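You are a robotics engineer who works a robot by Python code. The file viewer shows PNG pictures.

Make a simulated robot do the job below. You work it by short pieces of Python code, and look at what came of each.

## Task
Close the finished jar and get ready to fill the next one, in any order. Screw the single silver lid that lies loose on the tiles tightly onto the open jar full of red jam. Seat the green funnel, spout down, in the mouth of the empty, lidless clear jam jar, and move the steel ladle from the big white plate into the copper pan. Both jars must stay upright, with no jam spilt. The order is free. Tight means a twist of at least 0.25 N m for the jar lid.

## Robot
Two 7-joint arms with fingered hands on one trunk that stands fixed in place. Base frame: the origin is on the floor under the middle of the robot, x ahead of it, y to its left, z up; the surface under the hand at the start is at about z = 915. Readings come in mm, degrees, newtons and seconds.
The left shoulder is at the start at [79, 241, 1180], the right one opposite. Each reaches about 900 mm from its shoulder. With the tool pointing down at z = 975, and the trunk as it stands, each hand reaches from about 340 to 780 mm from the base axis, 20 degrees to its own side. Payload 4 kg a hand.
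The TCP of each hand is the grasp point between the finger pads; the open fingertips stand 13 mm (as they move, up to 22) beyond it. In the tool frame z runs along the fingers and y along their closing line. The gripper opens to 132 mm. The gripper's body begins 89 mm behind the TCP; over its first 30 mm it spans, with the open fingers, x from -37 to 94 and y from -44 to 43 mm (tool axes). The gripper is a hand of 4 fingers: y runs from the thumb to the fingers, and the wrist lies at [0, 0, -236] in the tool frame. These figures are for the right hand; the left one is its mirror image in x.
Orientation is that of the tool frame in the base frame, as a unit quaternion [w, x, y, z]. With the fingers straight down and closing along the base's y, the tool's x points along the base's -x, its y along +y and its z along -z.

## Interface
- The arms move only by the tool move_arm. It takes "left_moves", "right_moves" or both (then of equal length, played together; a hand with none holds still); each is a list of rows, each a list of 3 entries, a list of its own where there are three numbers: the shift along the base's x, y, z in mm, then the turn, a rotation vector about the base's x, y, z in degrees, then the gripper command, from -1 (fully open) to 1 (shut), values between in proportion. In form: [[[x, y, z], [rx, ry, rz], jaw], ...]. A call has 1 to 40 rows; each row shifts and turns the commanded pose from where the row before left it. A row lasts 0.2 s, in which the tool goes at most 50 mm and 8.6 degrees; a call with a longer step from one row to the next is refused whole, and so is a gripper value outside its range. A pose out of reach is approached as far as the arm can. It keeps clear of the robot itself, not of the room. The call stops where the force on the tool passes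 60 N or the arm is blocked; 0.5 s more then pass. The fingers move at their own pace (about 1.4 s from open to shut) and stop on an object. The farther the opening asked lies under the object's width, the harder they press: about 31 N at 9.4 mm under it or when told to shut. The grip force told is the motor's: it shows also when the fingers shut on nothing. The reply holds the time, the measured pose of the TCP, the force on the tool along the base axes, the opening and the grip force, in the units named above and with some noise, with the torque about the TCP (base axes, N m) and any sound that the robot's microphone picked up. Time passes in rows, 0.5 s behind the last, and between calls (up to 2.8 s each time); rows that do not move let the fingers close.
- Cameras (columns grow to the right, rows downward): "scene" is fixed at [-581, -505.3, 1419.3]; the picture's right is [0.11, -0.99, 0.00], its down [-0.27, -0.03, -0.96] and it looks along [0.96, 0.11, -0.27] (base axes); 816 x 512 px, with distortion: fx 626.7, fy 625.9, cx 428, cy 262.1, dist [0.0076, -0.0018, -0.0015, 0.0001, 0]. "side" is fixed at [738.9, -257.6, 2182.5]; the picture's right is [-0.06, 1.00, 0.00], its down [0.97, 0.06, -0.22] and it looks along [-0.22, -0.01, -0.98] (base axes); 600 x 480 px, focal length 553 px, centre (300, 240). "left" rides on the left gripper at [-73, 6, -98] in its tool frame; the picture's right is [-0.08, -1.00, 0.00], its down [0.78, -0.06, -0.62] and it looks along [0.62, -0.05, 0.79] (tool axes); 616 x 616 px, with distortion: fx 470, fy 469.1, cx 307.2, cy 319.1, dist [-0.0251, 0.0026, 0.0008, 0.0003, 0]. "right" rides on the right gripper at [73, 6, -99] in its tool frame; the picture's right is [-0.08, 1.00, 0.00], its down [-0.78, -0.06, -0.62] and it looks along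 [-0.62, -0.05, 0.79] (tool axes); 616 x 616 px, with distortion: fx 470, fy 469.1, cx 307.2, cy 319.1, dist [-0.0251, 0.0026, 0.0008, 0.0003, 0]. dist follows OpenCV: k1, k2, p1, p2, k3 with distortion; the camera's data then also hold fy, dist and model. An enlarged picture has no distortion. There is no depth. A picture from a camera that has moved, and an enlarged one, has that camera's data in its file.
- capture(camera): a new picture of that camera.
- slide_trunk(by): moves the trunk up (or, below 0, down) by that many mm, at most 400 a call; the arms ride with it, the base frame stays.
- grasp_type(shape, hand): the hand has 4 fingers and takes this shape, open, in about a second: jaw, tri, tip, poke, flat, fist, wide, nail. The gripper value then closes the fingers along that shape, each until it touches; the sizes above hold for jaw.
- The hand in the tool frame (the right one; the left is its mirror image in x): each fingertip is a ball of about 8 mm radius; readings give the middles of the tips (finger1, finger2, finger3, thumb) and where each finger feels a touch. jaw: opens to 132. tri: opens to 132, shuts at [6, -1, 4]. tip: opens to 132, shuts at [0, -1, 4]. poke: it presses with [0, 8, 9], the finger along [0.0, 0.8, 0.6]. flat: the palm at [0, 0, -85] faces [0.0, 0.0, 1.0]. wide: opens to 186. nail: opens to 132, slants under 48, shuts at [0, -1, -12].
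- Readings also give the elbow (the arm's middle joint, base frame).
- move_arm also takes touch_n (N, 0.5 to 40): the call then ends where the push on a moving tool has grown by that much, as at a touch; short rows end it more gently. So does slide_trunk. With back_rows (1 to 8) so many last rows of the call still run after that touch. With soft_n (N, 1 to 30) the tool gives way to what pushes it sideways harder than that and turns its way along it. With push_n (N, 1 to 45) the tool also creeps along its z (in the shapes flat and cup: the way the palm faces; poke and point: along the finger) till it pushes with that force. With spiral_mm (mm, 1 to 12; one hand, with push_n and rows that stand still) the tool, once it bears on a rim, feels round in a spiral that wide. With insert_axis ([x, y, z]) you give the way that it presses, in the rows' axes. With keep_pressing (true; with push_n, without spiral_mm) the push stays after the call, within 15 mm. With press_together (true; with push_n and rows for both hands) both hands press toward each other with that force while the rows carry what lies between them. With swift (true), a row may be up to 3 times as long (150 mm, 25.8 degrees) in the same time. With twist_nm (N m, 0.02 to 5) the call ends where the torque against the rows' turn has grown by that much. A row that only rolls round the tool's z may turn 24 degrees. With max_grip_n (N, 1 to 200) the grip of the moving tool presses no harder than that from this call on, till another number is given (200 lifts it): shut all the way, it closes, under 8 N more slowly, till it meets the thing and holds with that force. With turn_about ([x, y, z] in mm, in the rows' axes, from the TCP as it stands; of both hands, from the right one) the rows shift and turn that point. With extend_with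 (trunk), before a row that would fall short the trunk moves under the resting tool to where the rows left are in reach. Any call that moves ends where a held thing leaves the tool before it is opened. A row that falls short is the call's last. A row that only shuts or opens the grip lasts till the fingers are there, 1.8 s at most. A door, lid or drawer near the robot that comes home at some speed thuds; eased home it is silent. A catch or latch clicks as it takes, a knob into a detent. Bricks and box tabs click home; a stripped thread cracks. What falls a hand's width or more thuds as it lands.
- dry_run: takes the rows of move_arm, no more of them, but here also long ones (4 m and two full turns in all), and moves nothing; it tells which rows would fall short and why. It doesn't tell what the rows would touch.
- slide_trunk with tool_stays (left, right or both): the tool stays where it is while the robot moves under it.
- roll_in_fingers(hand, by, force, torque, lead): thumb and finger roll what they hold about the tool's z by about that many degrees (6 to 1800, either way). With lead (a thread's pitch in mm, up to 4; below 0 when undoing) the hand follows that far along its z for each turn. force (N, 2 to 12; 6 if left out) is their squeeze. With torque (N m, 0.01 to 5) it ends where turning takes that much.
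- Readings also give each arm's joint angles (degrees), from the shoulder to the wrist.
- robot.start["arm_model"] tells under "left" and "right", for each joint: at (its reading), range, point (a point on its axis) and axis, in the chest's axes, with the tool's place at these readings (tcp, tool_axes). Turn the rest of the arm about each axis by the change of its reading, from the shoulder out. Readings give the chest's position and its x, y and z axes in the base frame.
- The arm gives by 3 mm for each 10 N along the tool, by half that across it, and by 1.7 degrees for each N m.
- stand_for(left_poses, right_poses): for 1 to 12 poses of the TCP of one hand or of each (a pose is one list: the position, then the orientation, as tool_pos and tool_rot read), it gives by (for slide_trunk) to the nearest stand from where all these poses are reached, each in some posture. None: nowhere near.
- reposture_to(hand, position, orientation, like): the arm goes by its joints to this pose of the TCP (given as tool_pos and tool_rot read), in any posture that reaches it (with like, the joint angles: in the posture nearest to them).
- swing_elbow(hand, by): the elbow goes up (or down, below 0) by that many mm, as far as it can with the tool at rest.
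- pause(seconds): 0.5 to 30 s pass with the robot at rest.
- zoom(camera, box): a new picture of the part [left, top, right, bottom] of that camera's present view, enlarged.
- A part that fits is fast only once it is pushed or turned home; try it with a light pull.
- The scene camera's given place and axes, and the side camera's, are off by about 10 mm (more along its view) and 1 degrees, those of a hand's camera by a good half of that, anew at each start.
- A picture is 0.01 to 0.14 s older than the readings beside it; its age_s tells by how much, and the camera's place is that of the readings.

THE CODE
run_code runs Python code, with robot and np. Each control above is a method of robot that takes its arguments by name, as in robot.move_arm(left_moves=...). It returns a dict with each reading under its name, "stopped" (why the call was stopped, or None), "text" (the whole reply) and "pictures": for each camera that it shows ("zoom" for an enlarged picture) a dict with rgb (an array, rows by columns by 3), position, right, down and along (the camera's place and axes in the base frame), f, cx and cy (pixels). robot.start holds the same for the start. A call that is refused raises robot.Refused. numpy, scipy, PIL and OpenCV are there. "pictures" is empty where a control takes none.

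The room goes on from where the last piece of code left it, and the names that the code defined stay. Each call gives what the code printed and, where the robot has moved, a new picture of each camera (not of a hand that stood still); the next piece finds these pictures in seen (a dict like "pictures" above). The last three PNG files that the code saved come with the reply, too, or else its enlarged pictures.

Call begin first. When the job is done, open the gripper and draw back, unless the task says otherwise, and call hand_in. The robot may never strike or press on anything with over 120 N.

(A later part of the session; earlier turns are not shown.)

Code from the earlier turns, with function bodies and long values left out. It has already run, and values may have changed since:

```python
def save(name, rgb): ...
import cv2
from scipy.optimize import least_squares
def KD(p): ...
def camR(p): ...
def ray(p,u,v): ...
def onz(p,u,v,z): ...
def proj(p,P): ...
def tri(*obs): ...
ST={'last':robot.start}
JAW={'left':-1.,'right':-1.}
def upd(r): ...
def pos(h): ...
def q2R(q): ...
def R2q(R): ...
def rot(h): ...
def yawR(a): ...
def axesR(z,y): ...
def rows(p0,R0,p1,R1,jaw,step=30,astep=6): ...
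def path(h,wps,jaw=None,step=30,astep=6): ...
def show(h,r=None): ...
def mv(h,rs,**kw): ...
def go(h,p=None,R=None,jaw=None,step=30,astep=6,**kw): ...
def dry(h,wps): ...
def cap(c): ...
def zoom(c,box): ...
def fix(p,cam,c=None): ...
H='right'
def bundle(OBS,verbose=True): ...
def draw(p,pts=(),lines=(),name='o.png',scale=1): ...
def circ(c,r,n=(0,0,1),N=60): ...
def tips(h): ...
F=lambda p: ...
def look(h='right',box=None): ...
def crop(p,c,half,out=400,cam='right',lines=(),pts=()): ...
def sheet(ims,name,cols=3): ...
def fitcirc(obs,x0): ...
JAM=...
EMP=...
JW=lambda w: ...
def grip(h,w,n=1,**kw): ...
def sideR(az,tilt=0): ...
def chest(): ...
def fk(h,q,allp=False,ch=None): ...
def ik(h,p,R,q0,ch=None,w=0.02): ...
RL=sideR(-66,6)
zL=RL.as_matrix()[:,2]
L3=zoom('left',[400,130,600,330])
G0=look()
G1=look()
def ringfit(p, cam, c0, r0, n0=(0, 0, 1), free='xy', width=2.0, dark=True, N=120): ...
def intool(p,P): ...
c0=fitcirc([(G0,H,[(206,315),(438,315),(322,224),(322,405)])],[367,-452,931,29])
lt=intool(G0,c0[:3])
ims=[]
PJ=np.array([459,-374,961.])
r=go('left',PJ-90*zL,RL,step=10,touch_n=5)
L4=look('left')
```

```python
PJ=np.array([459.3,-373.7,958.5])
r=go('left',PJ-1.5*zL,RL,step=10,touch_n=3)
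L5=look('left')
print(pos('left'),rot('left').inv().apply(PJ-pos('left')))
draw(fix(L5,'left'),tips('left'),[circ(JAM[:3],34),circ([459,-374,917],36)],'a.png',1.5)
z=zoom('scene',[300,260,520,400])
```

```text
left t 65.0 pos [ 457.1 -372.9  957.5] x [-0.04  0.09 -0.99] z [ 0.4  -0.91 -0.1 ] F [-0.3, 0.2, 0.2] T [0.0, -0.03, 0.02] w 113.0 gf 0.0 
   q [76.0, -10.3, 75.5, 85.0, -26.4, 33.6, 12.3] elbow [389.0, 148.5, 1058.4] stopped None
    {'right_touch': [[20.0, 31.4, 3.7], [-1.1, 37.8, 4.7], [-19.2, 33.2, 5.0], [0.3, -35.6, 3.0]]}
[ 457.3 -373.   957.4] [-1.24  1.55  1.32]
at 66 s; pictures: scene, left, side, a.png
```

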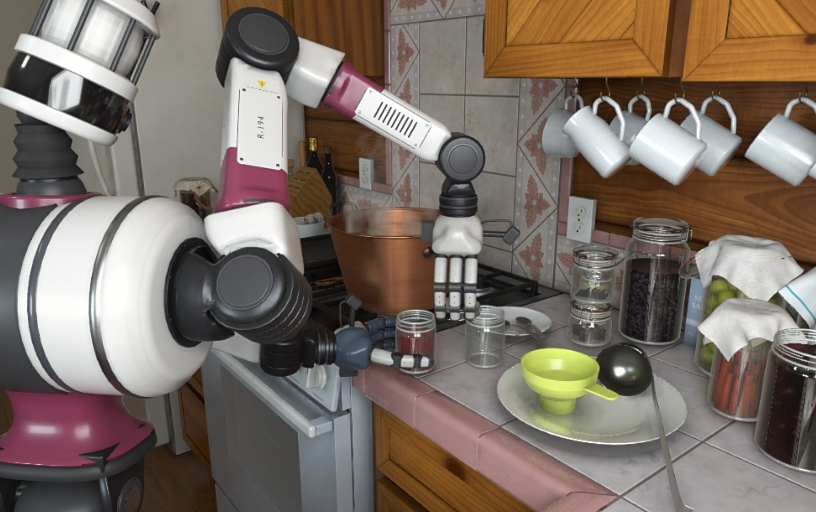

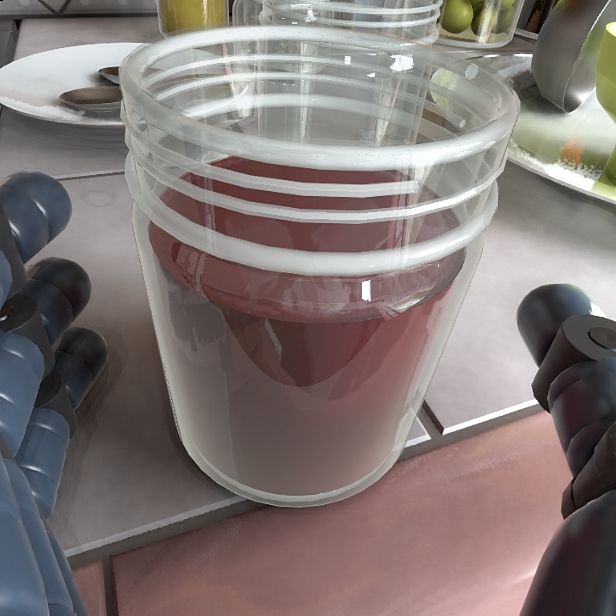

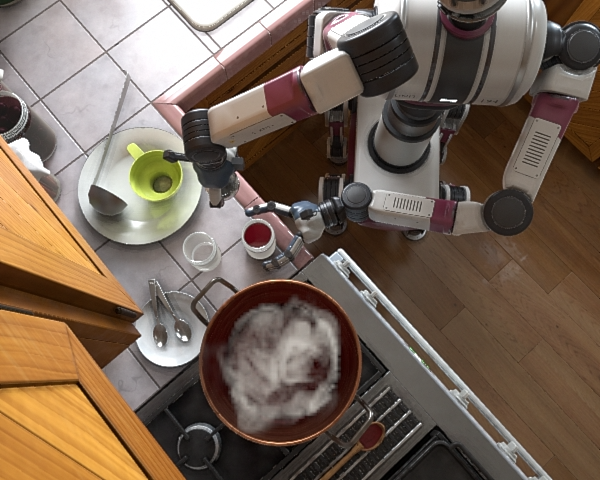

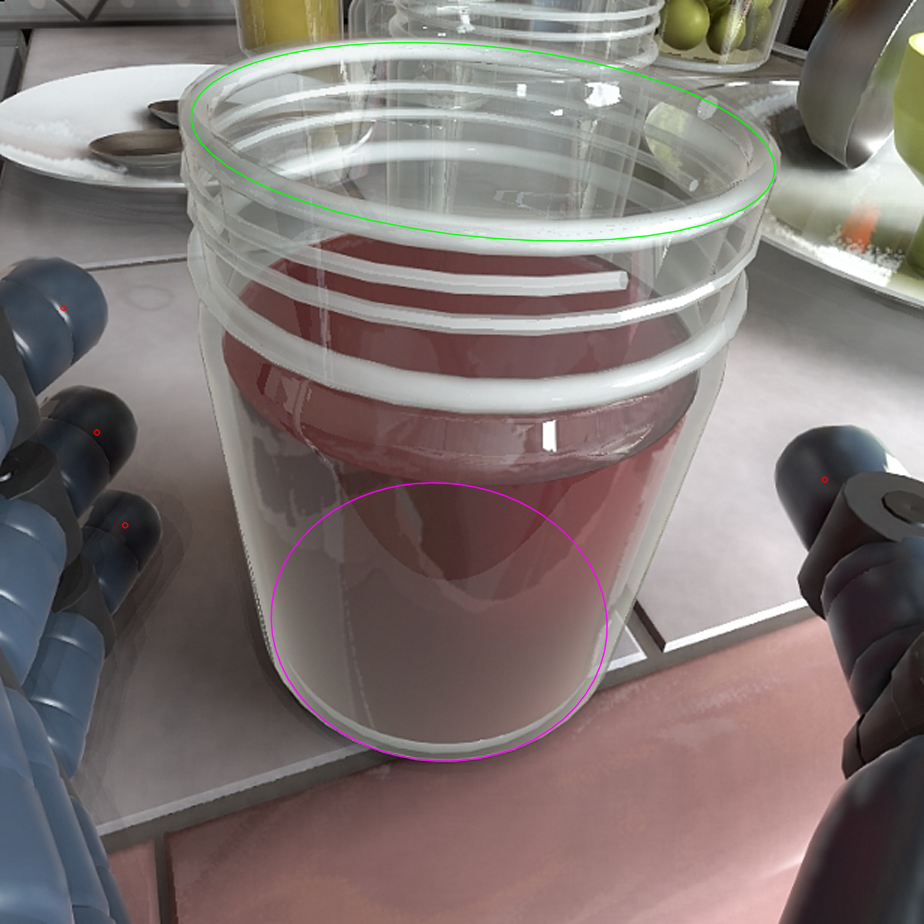

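```python
yL=RL.as_matrix()[:,1]
r=mv('left',[[(2*yL).tolist(),[0,0,0],JAW['left']]])
r=grip('left',86,1,max_grip_n=5)
r=grip('left',55,3,max_grip_n=5)
r=grip('left',55,3,max_grip_n=30)
L6=look('left')
print({k:v for k,v in ST['last'].items() if k.startswith('left')})
draw(fix(L6,'left'),tips('left'),[circ(JAM[:3],34),circ([459,-374,917],36)],'a.png',1.5)
```

```text
left t 66.0 pos [ 458.6 -371.8  959. ] x [-0.04  0.09 -0.99] z [ 0.4  -0.91 -0.1 ] F [-0.4, 0.8, 1.0] T [0.01, -0.01, -0.02] w 113.0 gf 0.2 
   q [76.2, -10.1, 75.6, 85.0, -26.3, 33.4, 12.3] elbow [387.5, 154.6, 1059.9] stopped None
    {'right_touch': [[19.5, 32.2, 3.7], [-0.2, 37.8, 4.6], [-18.9, 33.2, 5.5], [0.4, -34.9, 3.1]]}
left t 67.7 pos [ 458.6 -371.8  959.1] x [-0.04  0.1  -0.99] z [ 0.4  -0.91 -0.1 ] F [0.5, 0.1, 0.0] T [-0.01, 0.01, -0.04] w 85.7 gf 0.0 
   q [76.2, -10.1, 75.6, 85.0, -26.3, 33.4, 12.3] elbow [387.5, 154.6, 1059.9] stopped None
    {'right_touch': [[20.3, 32.2, 4.5], [-1.3, 38.4, 4.8], [-19.0, 34.1, 4.5], [1.0, -35.2, 3.1]]}
   tips [[-23.0, 50.9, 5.2], [0.1, 51.2, 5.3], [23.2, 51.7, 5.2], [0.1, -52.7, 4.6]]
left t 69.1 pos [ 460.3 -372.   959.4] x [-0.04  0.1  -0.99] z [ 0.4  -0.91 -0.1 ] F [1.3, 0.0, 0.3] T [0.0, -0.01, 0.01] w 66.8 gf 5.3 
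   q [76.2, -10.1, 75.6, 85.0, -26.4, 33.3, 12.4] elbow [387.5, 154.6, 1059.9] stopped stopped in row 1 (left hand): the held thing left the tool; the commanded pose is now the measured one
    {'left_touch': [[-22.5, 32.2, 6.1], [-0.1, 32.1, 6.3], [22.5, 31.6, 5.7], [0.2, -38.5, 1.4]], 'right_touch': [[20.1, 32.1, 3.7], [-0.9, 38.0, 4.5], [-18.2, 33.0, 4.7], [1.2, -34.8, 2.9]]}
   tips [[-22.8, 38.1, 5.1], [-0.1, 37.9, 5.3], [22.7, 38.5, 5.1], [0.0, -45.1, 4.6]]
left t 70.2 pos [ 459.8 -372.5  959.3] x [-0.04  0.1  -0.99] z [ 0.4  -0.91 -0.1 ] F [0.6, -1.4, -0.1] T [0.01, 0.0, -0.01] w 62.6 gf 26.2 
   q [76.2, -10.1, 75.6, 85.0, -26.3, 33.4, 12.4] elbow [387.5, 154.6, 1059.9] stopped None
    {'left_touch': [[-23.5, 32.1, 5.9], [0.2, 32.4, 6.4], [23.0, 32.8, 6.3], [0.3, -37.0, 2.4]], 'right_touch': [[20.0, 31.2, 3.7], [-1.2, 38.6, 4.8], [-19.0, 32.8, 5.3], [0.7, -34.4, 3.5]]}
   tips [[-22.6, 37.3, 5.5], [-0.1, 37.9, 5.3], [23.2, 38.0, 5.4], [0.2, -42.5, 3.2]]
{'left_tool_pos': [459.8, -372.5, 959.3], 'left_tool_rot': [0.56, 0.407, 0.622, -0.366], 'left_contact_force': [0.0, -0.4, 0.1], 'left_mean force': [-0.53, -0.91, -0.1], 'left_torque': [0.0, -0.02, 0.0], 'left_grip_width': 62.7, 'left_finger_force': 25.5, 'left_shape': 'jaw', 'left_fingertips': [[-22.6, 37.3, 5.5], [-0.1, 37.9, 5.3], [23.2, 38.0, 5.4], [0.2, -42.5, 3.2]], 'left_touch': [[-23.6, 31.8, 6.8], [0.4, 32.8, 5.8], [22.5, 32.9, 7.1], [0.2, -36.7, 2.2]], 'left_joint angles': [76.2, -10.1, 75.6, 85.0, -26.4, 33.4, 12.4], 'left_elbow': [387.5, 154.6, 1059.9]}
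at 71 s; pictures: scene, left, side, a.png
```

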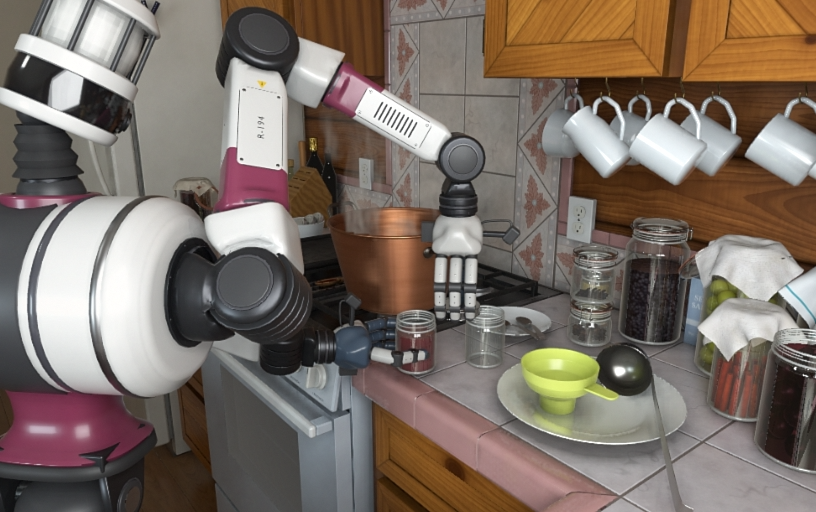

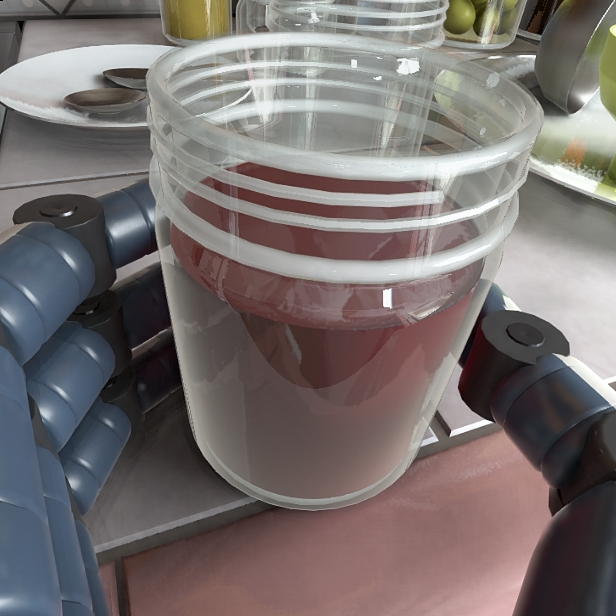

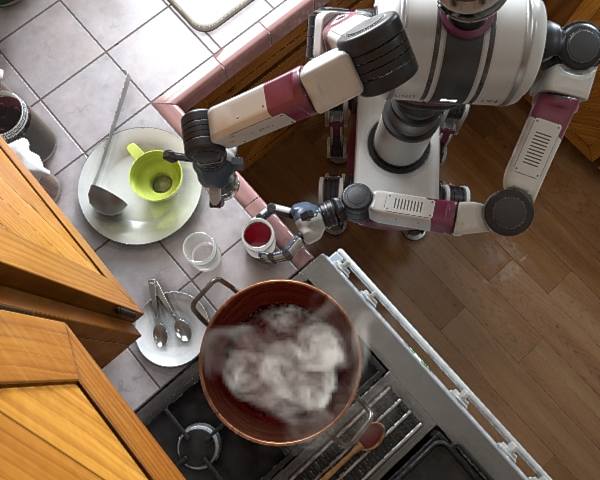

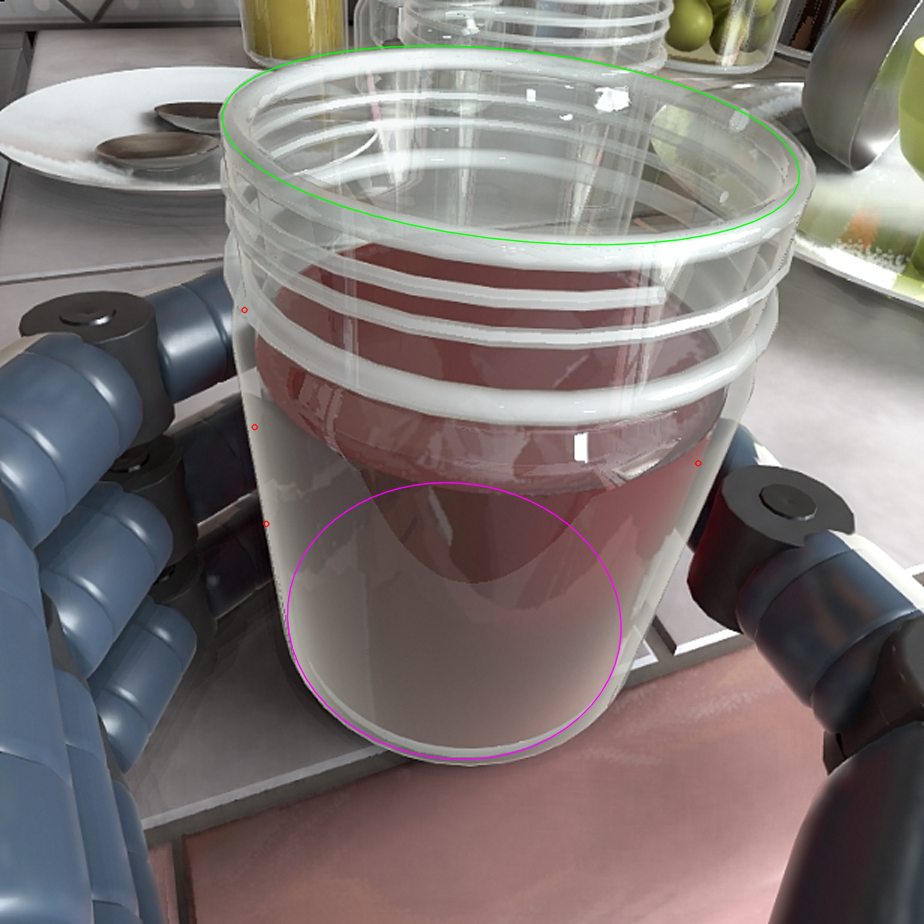

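```python
def onplane(p,u,v,P0,n):
    o,d=ray(p,u,v); n=np.array(n,float); return o+d*((np.array(P0)-o)@n)/(d@n)
t0=np.array([367.3,-452.5,929.7])
for nm,uv,off in (('f pip',(580,305),34),('f dip',(490,410),34),('f tip',(405,440),23),('th1',(125,130),12),('th2',(135,252),11),('f base',(555,100),23)):
    P=onplane(L3,*uv,t0+[0,off,0],[0,1,0]); print(nm,yawR(90).inv().apply(P-t0))
print('left cam',L6['position'],np.linalg.norm(L6['position'][:2]-[457.5,-374]))
r=dry('right',[((440,-400,1110),yawR(130)),((457.5,-374,1110),yawR(175)),((457.5,-374,1022),None),(None,yawR(90)),(None,yawR(0)),(None,yawR(-90)),(None,yawR(-125))])
z=zoom('side',[220,170,350,274]); z=zoom('scene',[320,200,540,380])
```

```text
f pip [-34.    56.48 -46.98]
f dip [-34.    50.72 -14.51]
f tip [-23.    38.15   7.56]
th1 [-12.   -56.46 -49.32]
th2 [-11.   -44.63 -16.5 ]
f base [-23.    32.88 -85.9 ]
left cam [ 428.9 -286.3 1042.2] 92.24559610084376
every row is in reach
right fingertips at the last pose, as now bent (base frame): [[500.0, -375.0, 1018.0], [492.0, -397.0, 1017.0], [474.0, -412.0, 1017.0], [423.0, -349.0, 1019.0]]
at 71 s; pictures: scene, side, 129_zoom.png, 130_zoom.png
```

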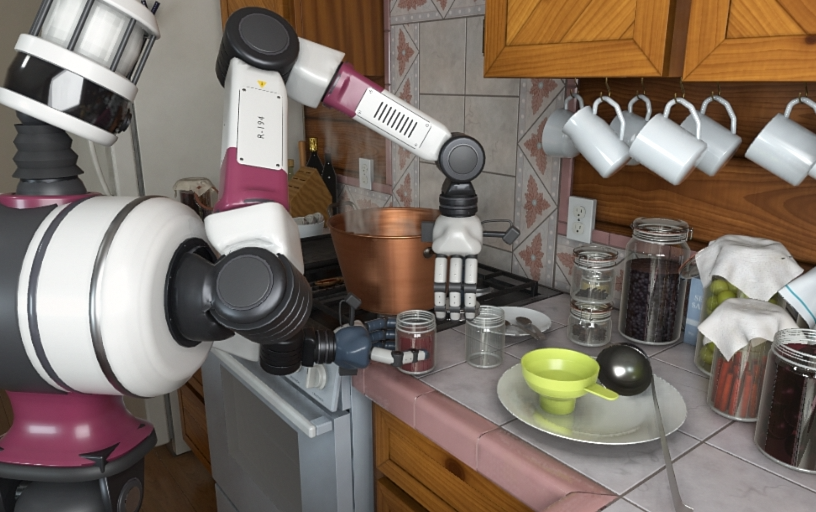

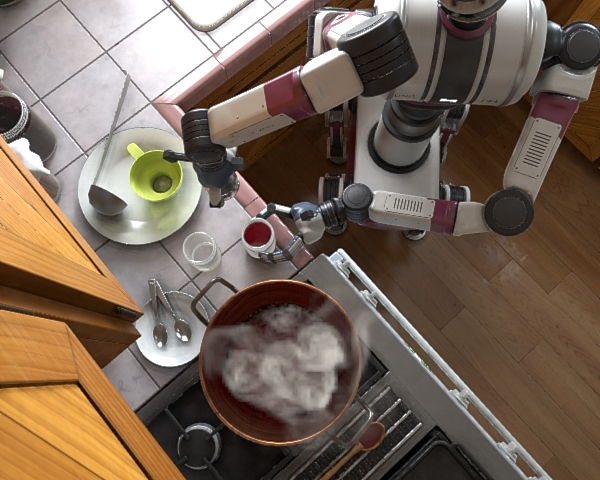

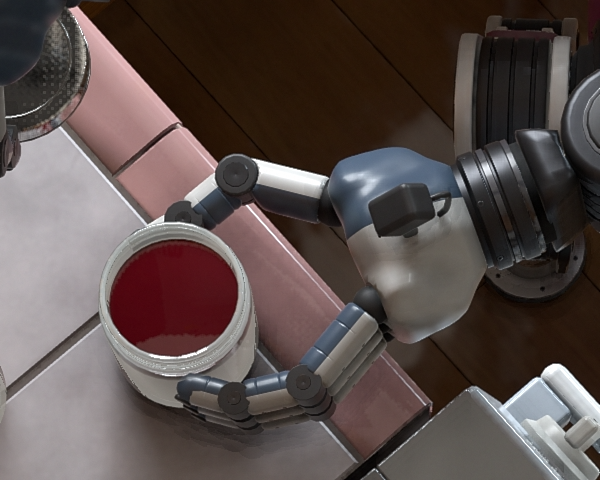

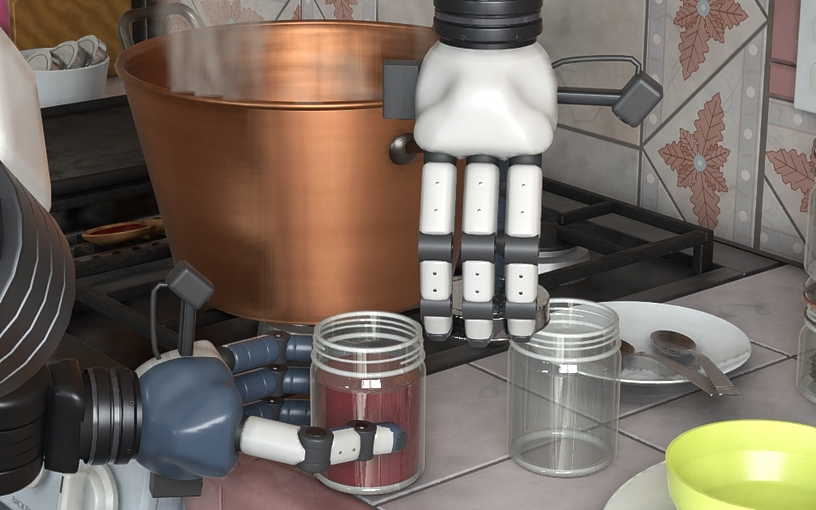

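```python
r=mv('right',path('right',[((400,-430,1110),yawR(110)),((450,-380,1110),yawR(150)),((457.5,-374,1100),yawR(175))],step=20,astep=6))
G2=look()
r=go('right',(457.5,-374,1050),yawR(175),step=10,touch_n=4)
G3=look()
L7=cap('left')
SC3=zoom('scene',[350,270,486,355])
save('a.png',G2['rgb']);save('b.png',L7['rgb']);save('c.png',SC3['rgb'])
```

```text
right t 74.4 pos [ 456.2 -373.2 1101.6] x [ 1.   -0.09 -0.  ] z [-0. -0. -1.] F [0.8, 0.5, 0.1] T [-0.01, 0.0, 0.01] w 62.6 gf 20.4 
   q [160.8, -14.2, -36.4, 109.9, -150.3, 60.0, -131.0] elbow [247.1, -174.7, 1472.9] stopped None
    {'left_touch': [[-22.8, 32.4, 6.0], [0.2, 31.8, 5.4], [23.8, 32.8, 6.3], [-1.2, -37.6, 1.1]], 'right_touch': [[19.8, 32.6, 4.5], [-0.3, 37.1, 4.6], [-18.6, 33.0, 5.0], [0.7, -34.8, 3.2]]}
right t 77.4 pos [ 456.6 -373.7 1049.2] x [ 1.   -0.09 -0.  ] z [-0. -0. -1.] F [0.6, 0.2, -0.6] T [0.05, 0.02, 0.0] w 62.6 gf 19.9 
   q [156.6, -12.2, -34.1, 113.1, -147.3, 51.9, -132.8] elbow [268.0, -187.1, 1462.4] stopped None
    {'left_touch': [[-22.4, 31.2, 6.2], [0.2, 32.2, 5.8], [23.1, 33.6, 5.3], [-0.2, -36.5, 2.1]], 'right_touch': [[20.4, 31.1, 4.2], [0.1, 37.2, 6.1], [-18.7, 33.2, 4.8], [1.2, -35.5, 2.5]]}
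at 78 s; pictures: scene, right, side, a.png, b.png, c.png
```

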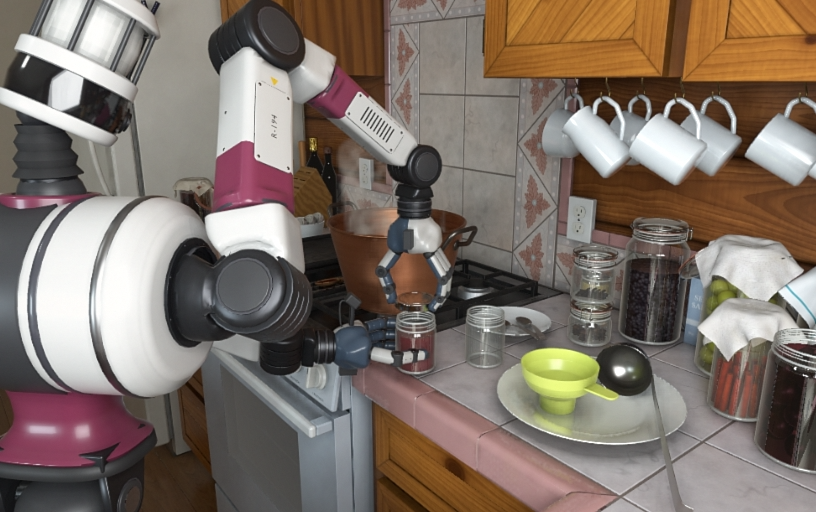

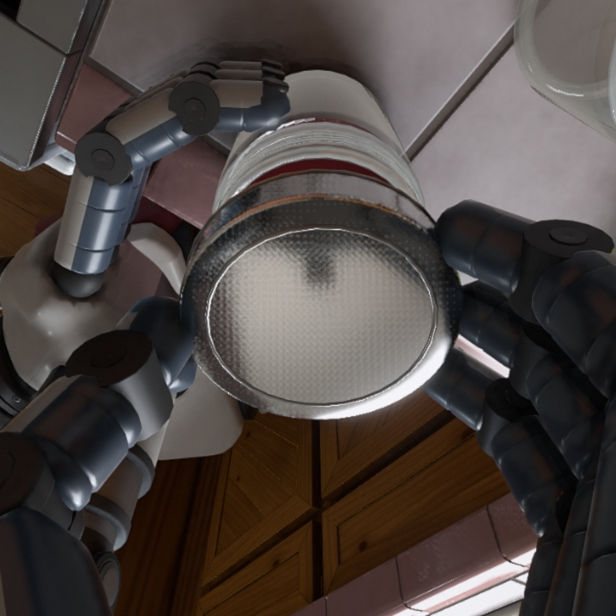

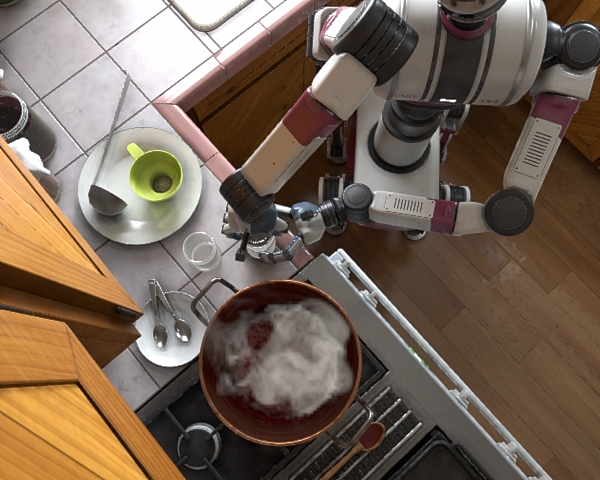

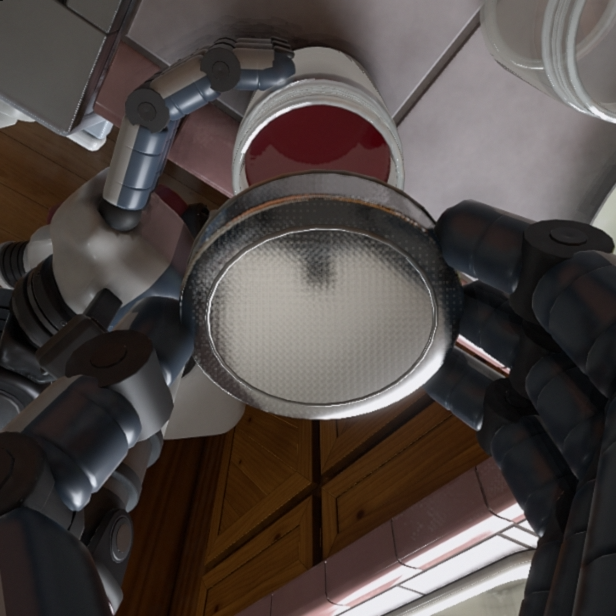

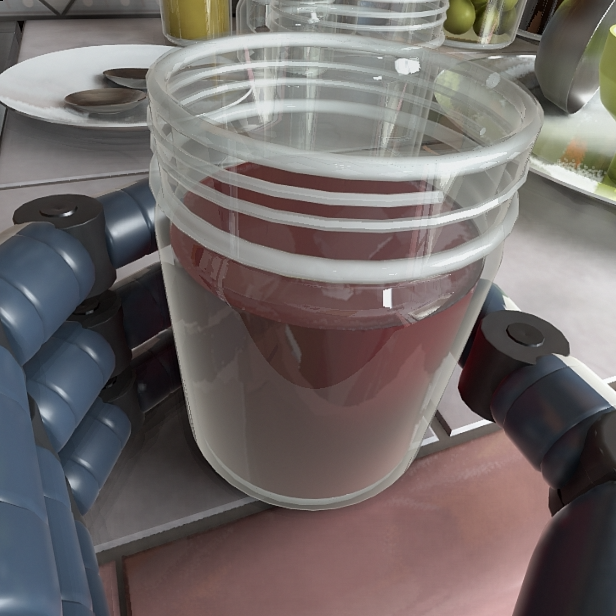

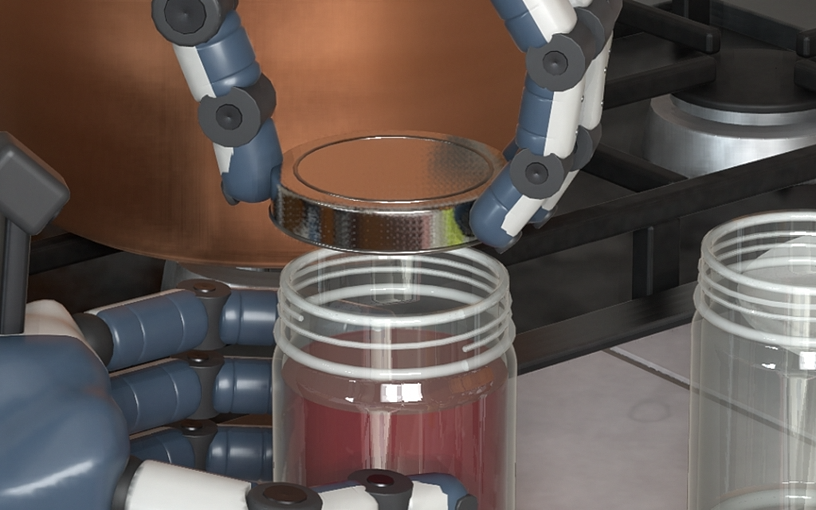

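```python
from scipy.ndimage import map_coordinates
def gray(p,s=0.7): return cv2.GaussianBlur(cv2.cvtColor(np.ascontiguousarray(p['rgb']).astype(np.uint8),cv2.COLOR_RGB2GRAY).astype(np.float32),(0,0),s)
def big(p,box,s,lines=(),cam='right'):
    q=fix(p,cam); im=np.ascontiguousarray(p['rgb'][box[1]:box[3],box[0]:box[2]]).astype(np.uint8)
    im=cv2.resize(im,None,fx=s,fy=s,interpolation=cv2.INTER_CUBIC)
    for i,L in enumerate(lines):
        for u in (((proj(q,L)-box[:2]+0.5)*s-0.5)*16).astype(int): cv2.circle(im,(int(u[0]),int(u[1])),20,[(0,255,0),(255,0,255),(0,255,255),(255,255,0)][i%4],-1,cv2.LINE_AA,4)
    return im
def tcirc(p,c,r,n=(0,0,1),N=48):
    t,R=p['tool']; return t+R.apply(circ(c,r,n,N))
ims=[big(p,[170,150,480,440],2,[tcirc(p,[0.5,1.5,-1.5],29.3),tcirc(p,[0.5,1.5,12],37)]) for p in (G0,G1,G2,G3)]
sheet(ims,'a.png',2)
sheet([big(G2,[200,30,440,230],3,[circ([457.5,-374,1016],34.5),circ([457.5,-374,1016],31)]),big(G3,[200,30,440,230],3,[circ([457.5,-374,1016],34.5),circ([457.5,-374,1016],31)])],'b.png',2)
```

```text
at 78 s; pictures: a.png, b.png
```

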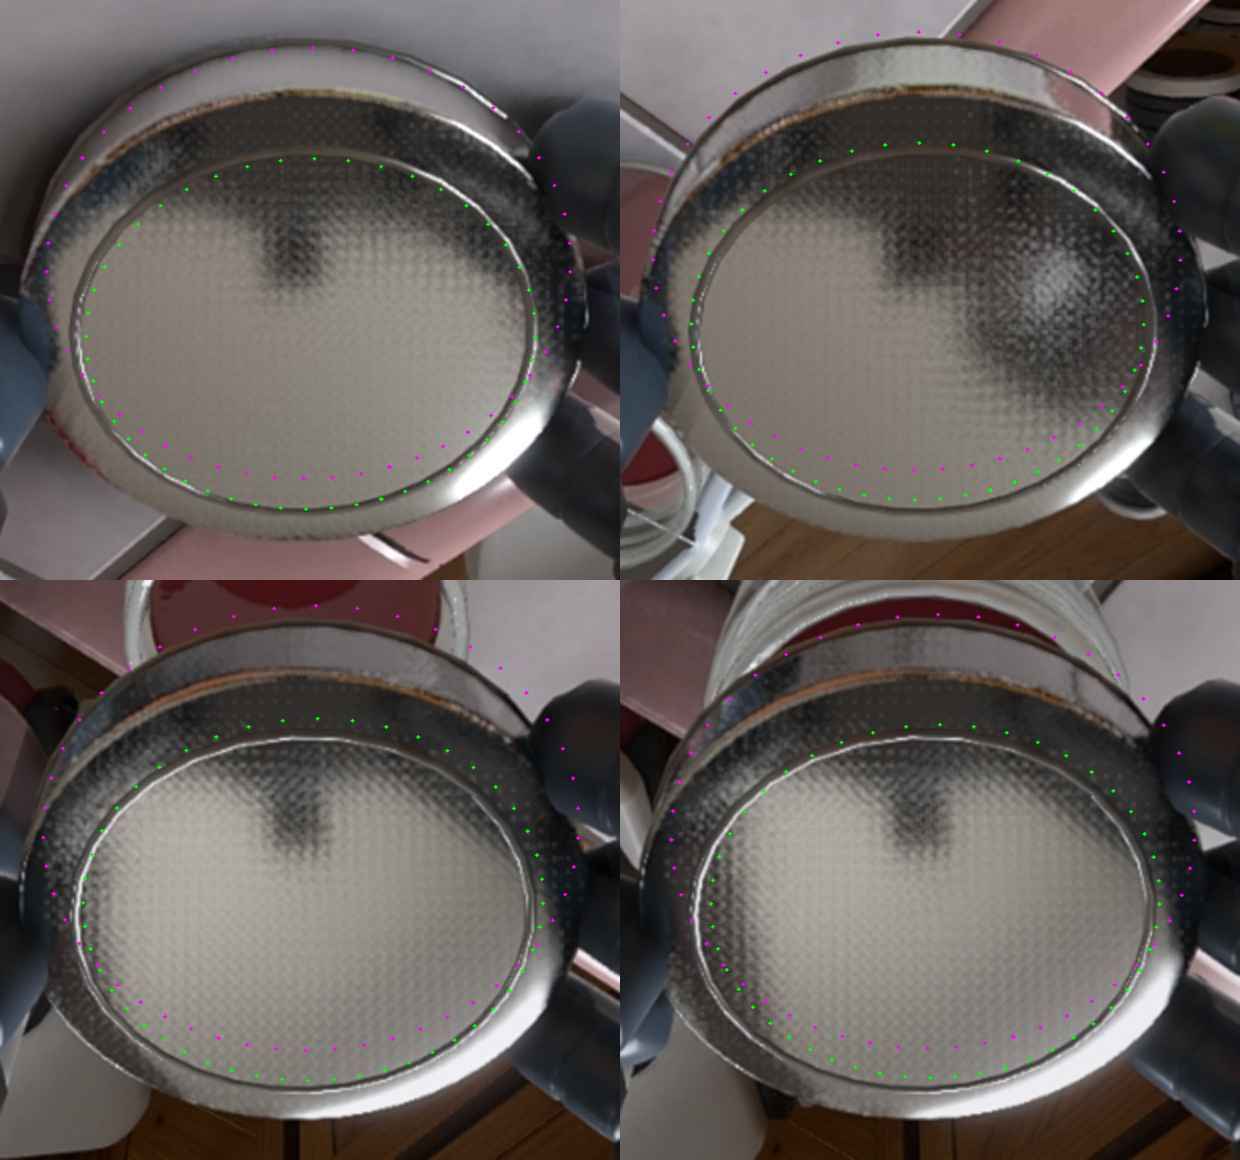

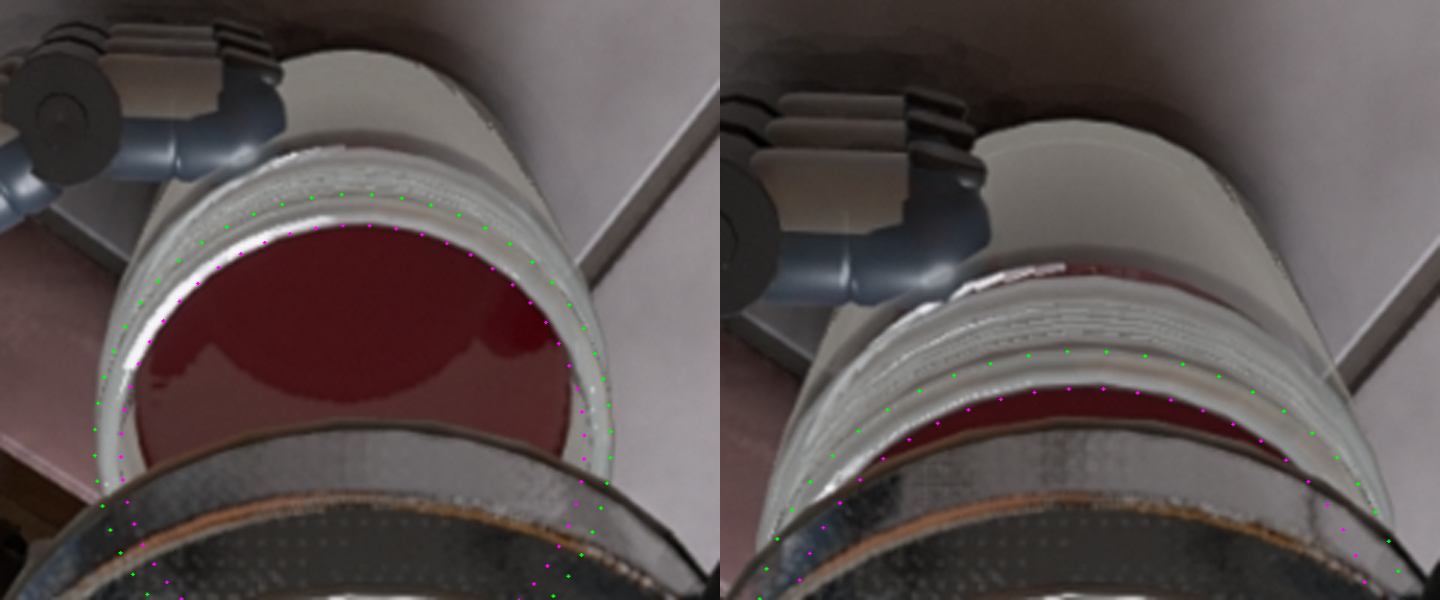

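```python
r=go('right',(457.5,-374,1034),yawR(175),step=4,touch_n=3)
G4=look()
L8=cap('left')
SC4=zoom('scene',[350,270,486,355])
save('b.png',L8['rgb']);save('c.png',SC4['rgb'])
print(pos('right'),rot('right').as_matrix())
```

```text
right t 79.1 pos [ 457.7 -372.7 1031.2] x [ 1.   -0.09  0.  ] z [ 0.    0.01 -1.  ] F [0.6, 0.0, -1.1] T [-0.06, -0.02, 0.01] w 62.8 gf 20.2 
   q [155.4, -10.7, -33.2, 114.0, -146.1, 49.2, -133.9] elbow [272.2, -194.2, 1459.1] stopped None
    {'left_touch': [[-22.7, 32.1, 5.9], [0.1, 32.2, 6.0], [23.9, 33.1, 6.7], [0.3, -37.0, 2.2]], 'right_touch': [[19.6, 32.7, 3.7], [-0.3, 36.6, 4.7], [-18.9, 32.7, 5.2], [0.6, -35.7, 4.7]]}
[ 457.8 -372.8 1031.3] [[ 1.   -0.09  0.  ]
 [-0.09 -1.    0.01]
 [ 0.   -0.01 -1.  ]]
at 80 s; pictures: scene, right, side, b.png, c.png
```

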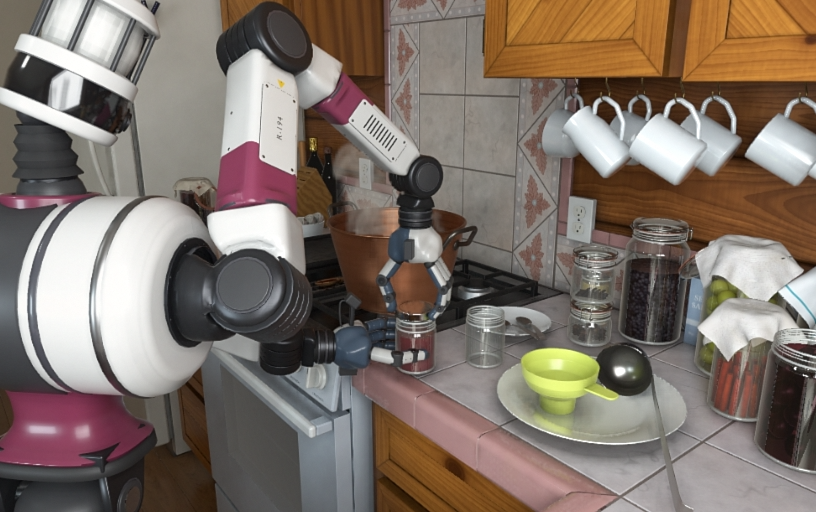

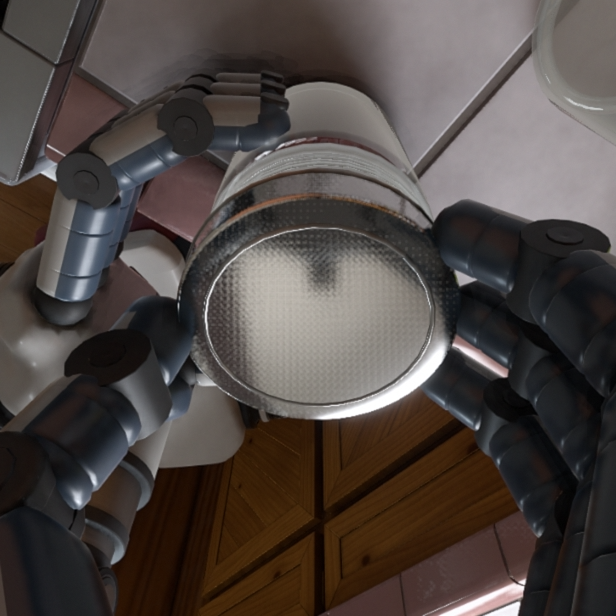

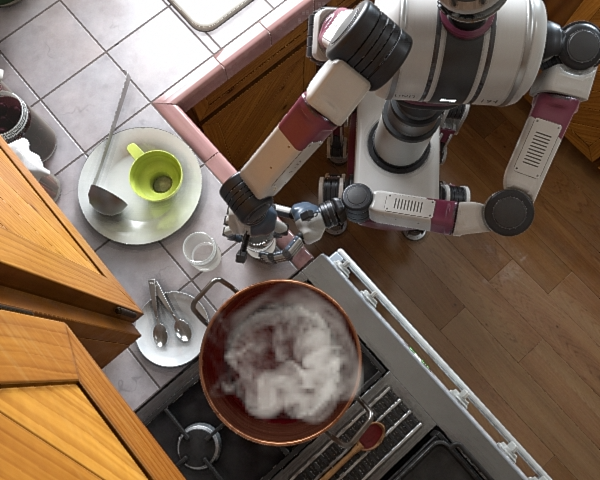

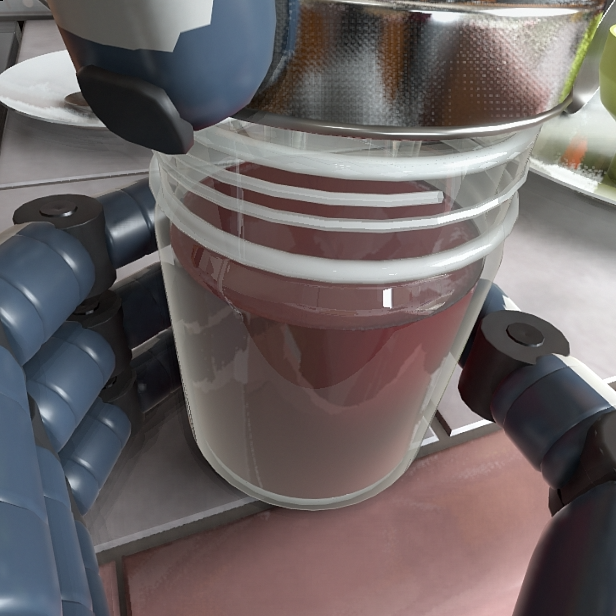

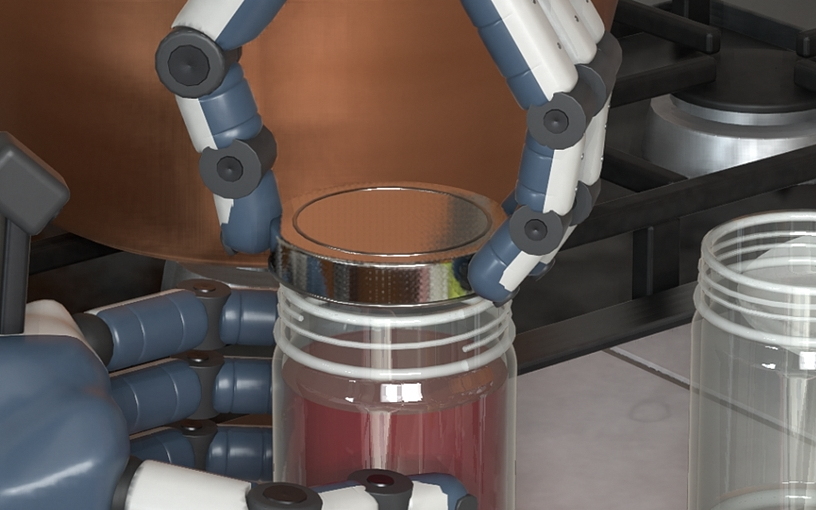

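```python
def fitc2(obs,x0,free):
    x0=np.array(x0,float)
    def res(v):
        x=x0.copy();x[free]=v;out=[]
        for p,cam,uvs in obs:
            q=fix(p,cam); C=proj(q,circ(x[:3],x[3],N=1440)); s=np.linalg.norm(x[:3]-q['position'])/q['f']
            for uv in uvs:
                i=np.argmin(np.linalg.norm(C[:-1]-uv,axis=1)); t=C[i+1]-C[i]; t/=np.linalg.norm(t); d=np.array(uv)-C[i]
                out.append((t[0]*d[1]-t[1]*d[0])*s)
        return np.array(out)
    s=least_squares(res,x0[free],diff_step=1e-5); x=x0.copy();x[free]=s.x; print(x,'rms',np.sqrt(np.mean(s.fun**2)).round(2)); return x
L7c=dict(L8); L7c['rgb']=L7['rgb']
# rim centre line (middle of the bead)
rimL=[(155,80),(200,48),(290,40),(400,46),(480,68),(535,115),(500,153),(400,166),(300,157),(200,124)]
rimS=[(285,282),(505,282),(395,317),(395,247)]
SC3c=dict(SC4);SC3c['rgb']=SC3['rgb']
a=fitc2([(L7c,'left',rimL)],[457.5,-374,1015,32.6],[0,1,2])
a2=fitc2([(SC3c,'scene',rimS)],[457.5,-374,1015,32.6],[1,2,3])
lidL=[(240,117),(300,126),(400,131),(500,126),(550,110),(572,94)]
b=fitc2([(L8,'left',lidL)],[457.5,-374,1020,36.6],[0,1,2])
b2=fitc2([(SC4,'scene',[(272,265),(330,297),(392,304),(450,298)])],[457.5,-374,1020,36.6],[1,2])
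b3=fitc2([(L8,'left',lidL)],[457.5,-374,a[2]+b2[2]-a2[2],36.6],[0,1])
sheet([big(L7c,[100,0,616,250],2,[circ(a[:3],a[3])],'left'),big(L8,[100,0,616,250],2,[circ(b3[:3],b3[3]),circ([a[0],a[1],b3[2]],b3[3])],'left')],'a.png',1)
```

```text
[ 457.19 -371.41 1015.3    32.6 ] rms 0.45
[ 457.5  -373.95 1017.41   32.57] rms 0.89
[ 458.77 -362.19 1024.37   36.6 ] rms 0.11
[ 457.5  -373.46 1024.39   36.6 ] rms 0.12
[ 458.56 -367.96 1022.28   36.6 ] rms 0.39
at 80 s; pictures: a.png
```

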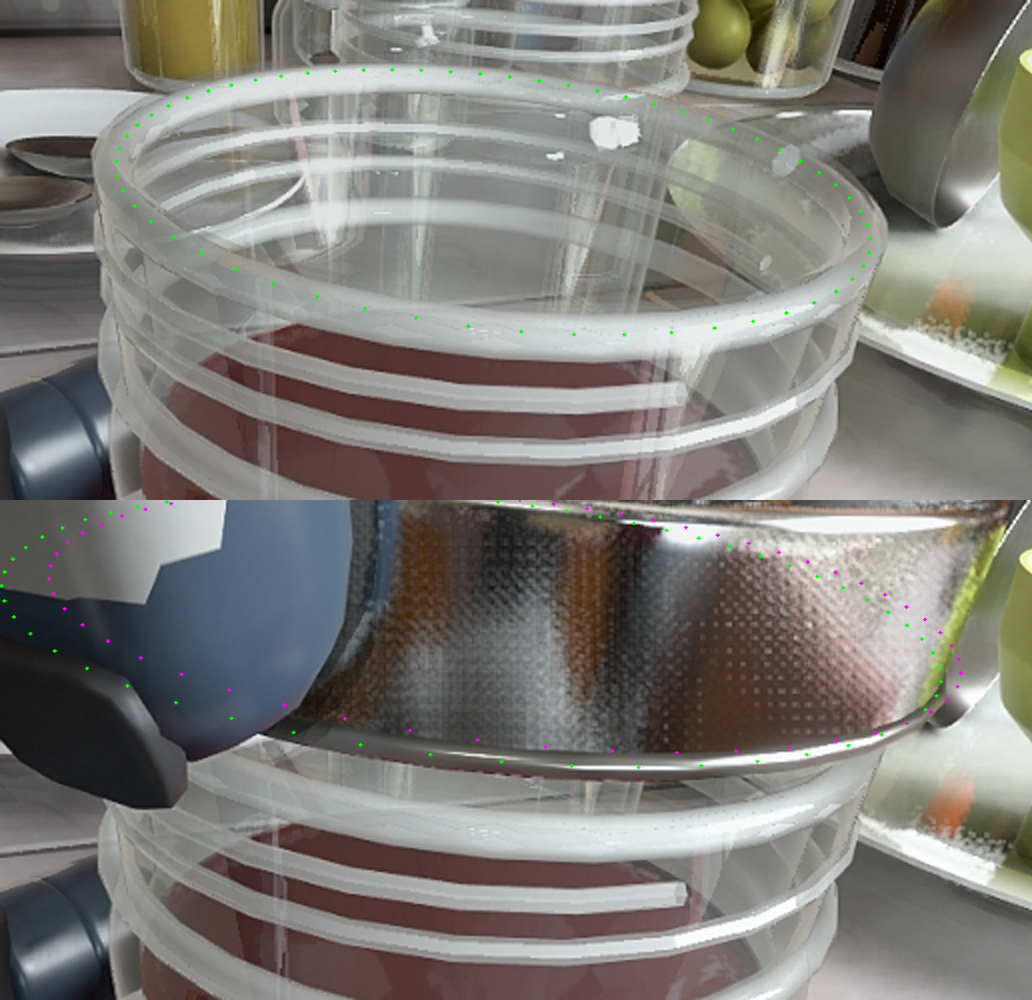

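```python
J=JAW['right']
r=mv('right',[[[-1.2,-1.4,0],[-0.3,0,0],J],[[0,0,0],[0,0,0],J]])
r=mv('right',[[[0,0,-1.5],[0,0,0],J]]*10,touch_n=3)
G5=look(); print(ST['last']['right_mean force'],ST['last']['left_mean force'],pos('right'))
L9=cap('left')
SC5=zoom('scene',[350,270,486,355])
save('b.png',L9['rgb']);save('c.png',SC5['rgb'])
```

```text
right t 80.1 pos [ 456.2 -374.6 1033.8] x [ 1.   -0.09  0.01] z [ 0.01 -0.   -1.  ] F [-1.0, -0.8, 0.0] T [-0.01, 0.0, 0.0] w 62.8 gf 20.3 
   q [155.5, -11.0, -33.3, 114.3, -146.2, 48.8, -134.0] elbow [273.6, -192.0, 1462.1] stopped None
    {'left_touch': [[-22.6, 32.8, 6.4], [0.6, 32.1, 6.3], [22.8, 32.6, 6.3], [0.4, -37.1, 2.4]], 'right_touch': [[20.4, 32.3, 4.0], [-0.3, 37.3, 4.6], [-18.7, 31.8, 5.2], [0.5, -35.1, 4.1]]}
right t 81.8 pos [ 456.  -374.7 1029.2] x [ 1.   -0.09  0.01] z [ 0.01 -0.   -1.  ] F [-0.1, -0.2, 1.2] T [0.05, -0.01, -0.01] w 62.8 gf 19.9 
   q [155.1, -10.7, -33.1, 114.5, -145.9, 48.1, -134.2] elbow [276.0, -193.4, 1456.6] stopped stopped in row 6 (right hand): the force on the tool changed by as much as was asked; the commanded pose now lies on the row's line, as far along as the tool got
    {'left_touch': [[-22.7, 32.0, 5.8], [0.2, 32.3, 6.0], [22.5, 33.6, 5.9], [0.1, -37.1, 2.2]], 'right_touch': [[20.5, 32.1, 5.2], [0.1, 38.0, 5.3], [-18.5, 31.9, 5.4], [1.1, -35.1, 4.0]]}
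[0.15, -0.02, 0.92] [-0.04, -0.59, -0.26] [ 456.  -374.7 1029.3]
at 82 s; pictures: scene, right, side, b.png, c.png
```

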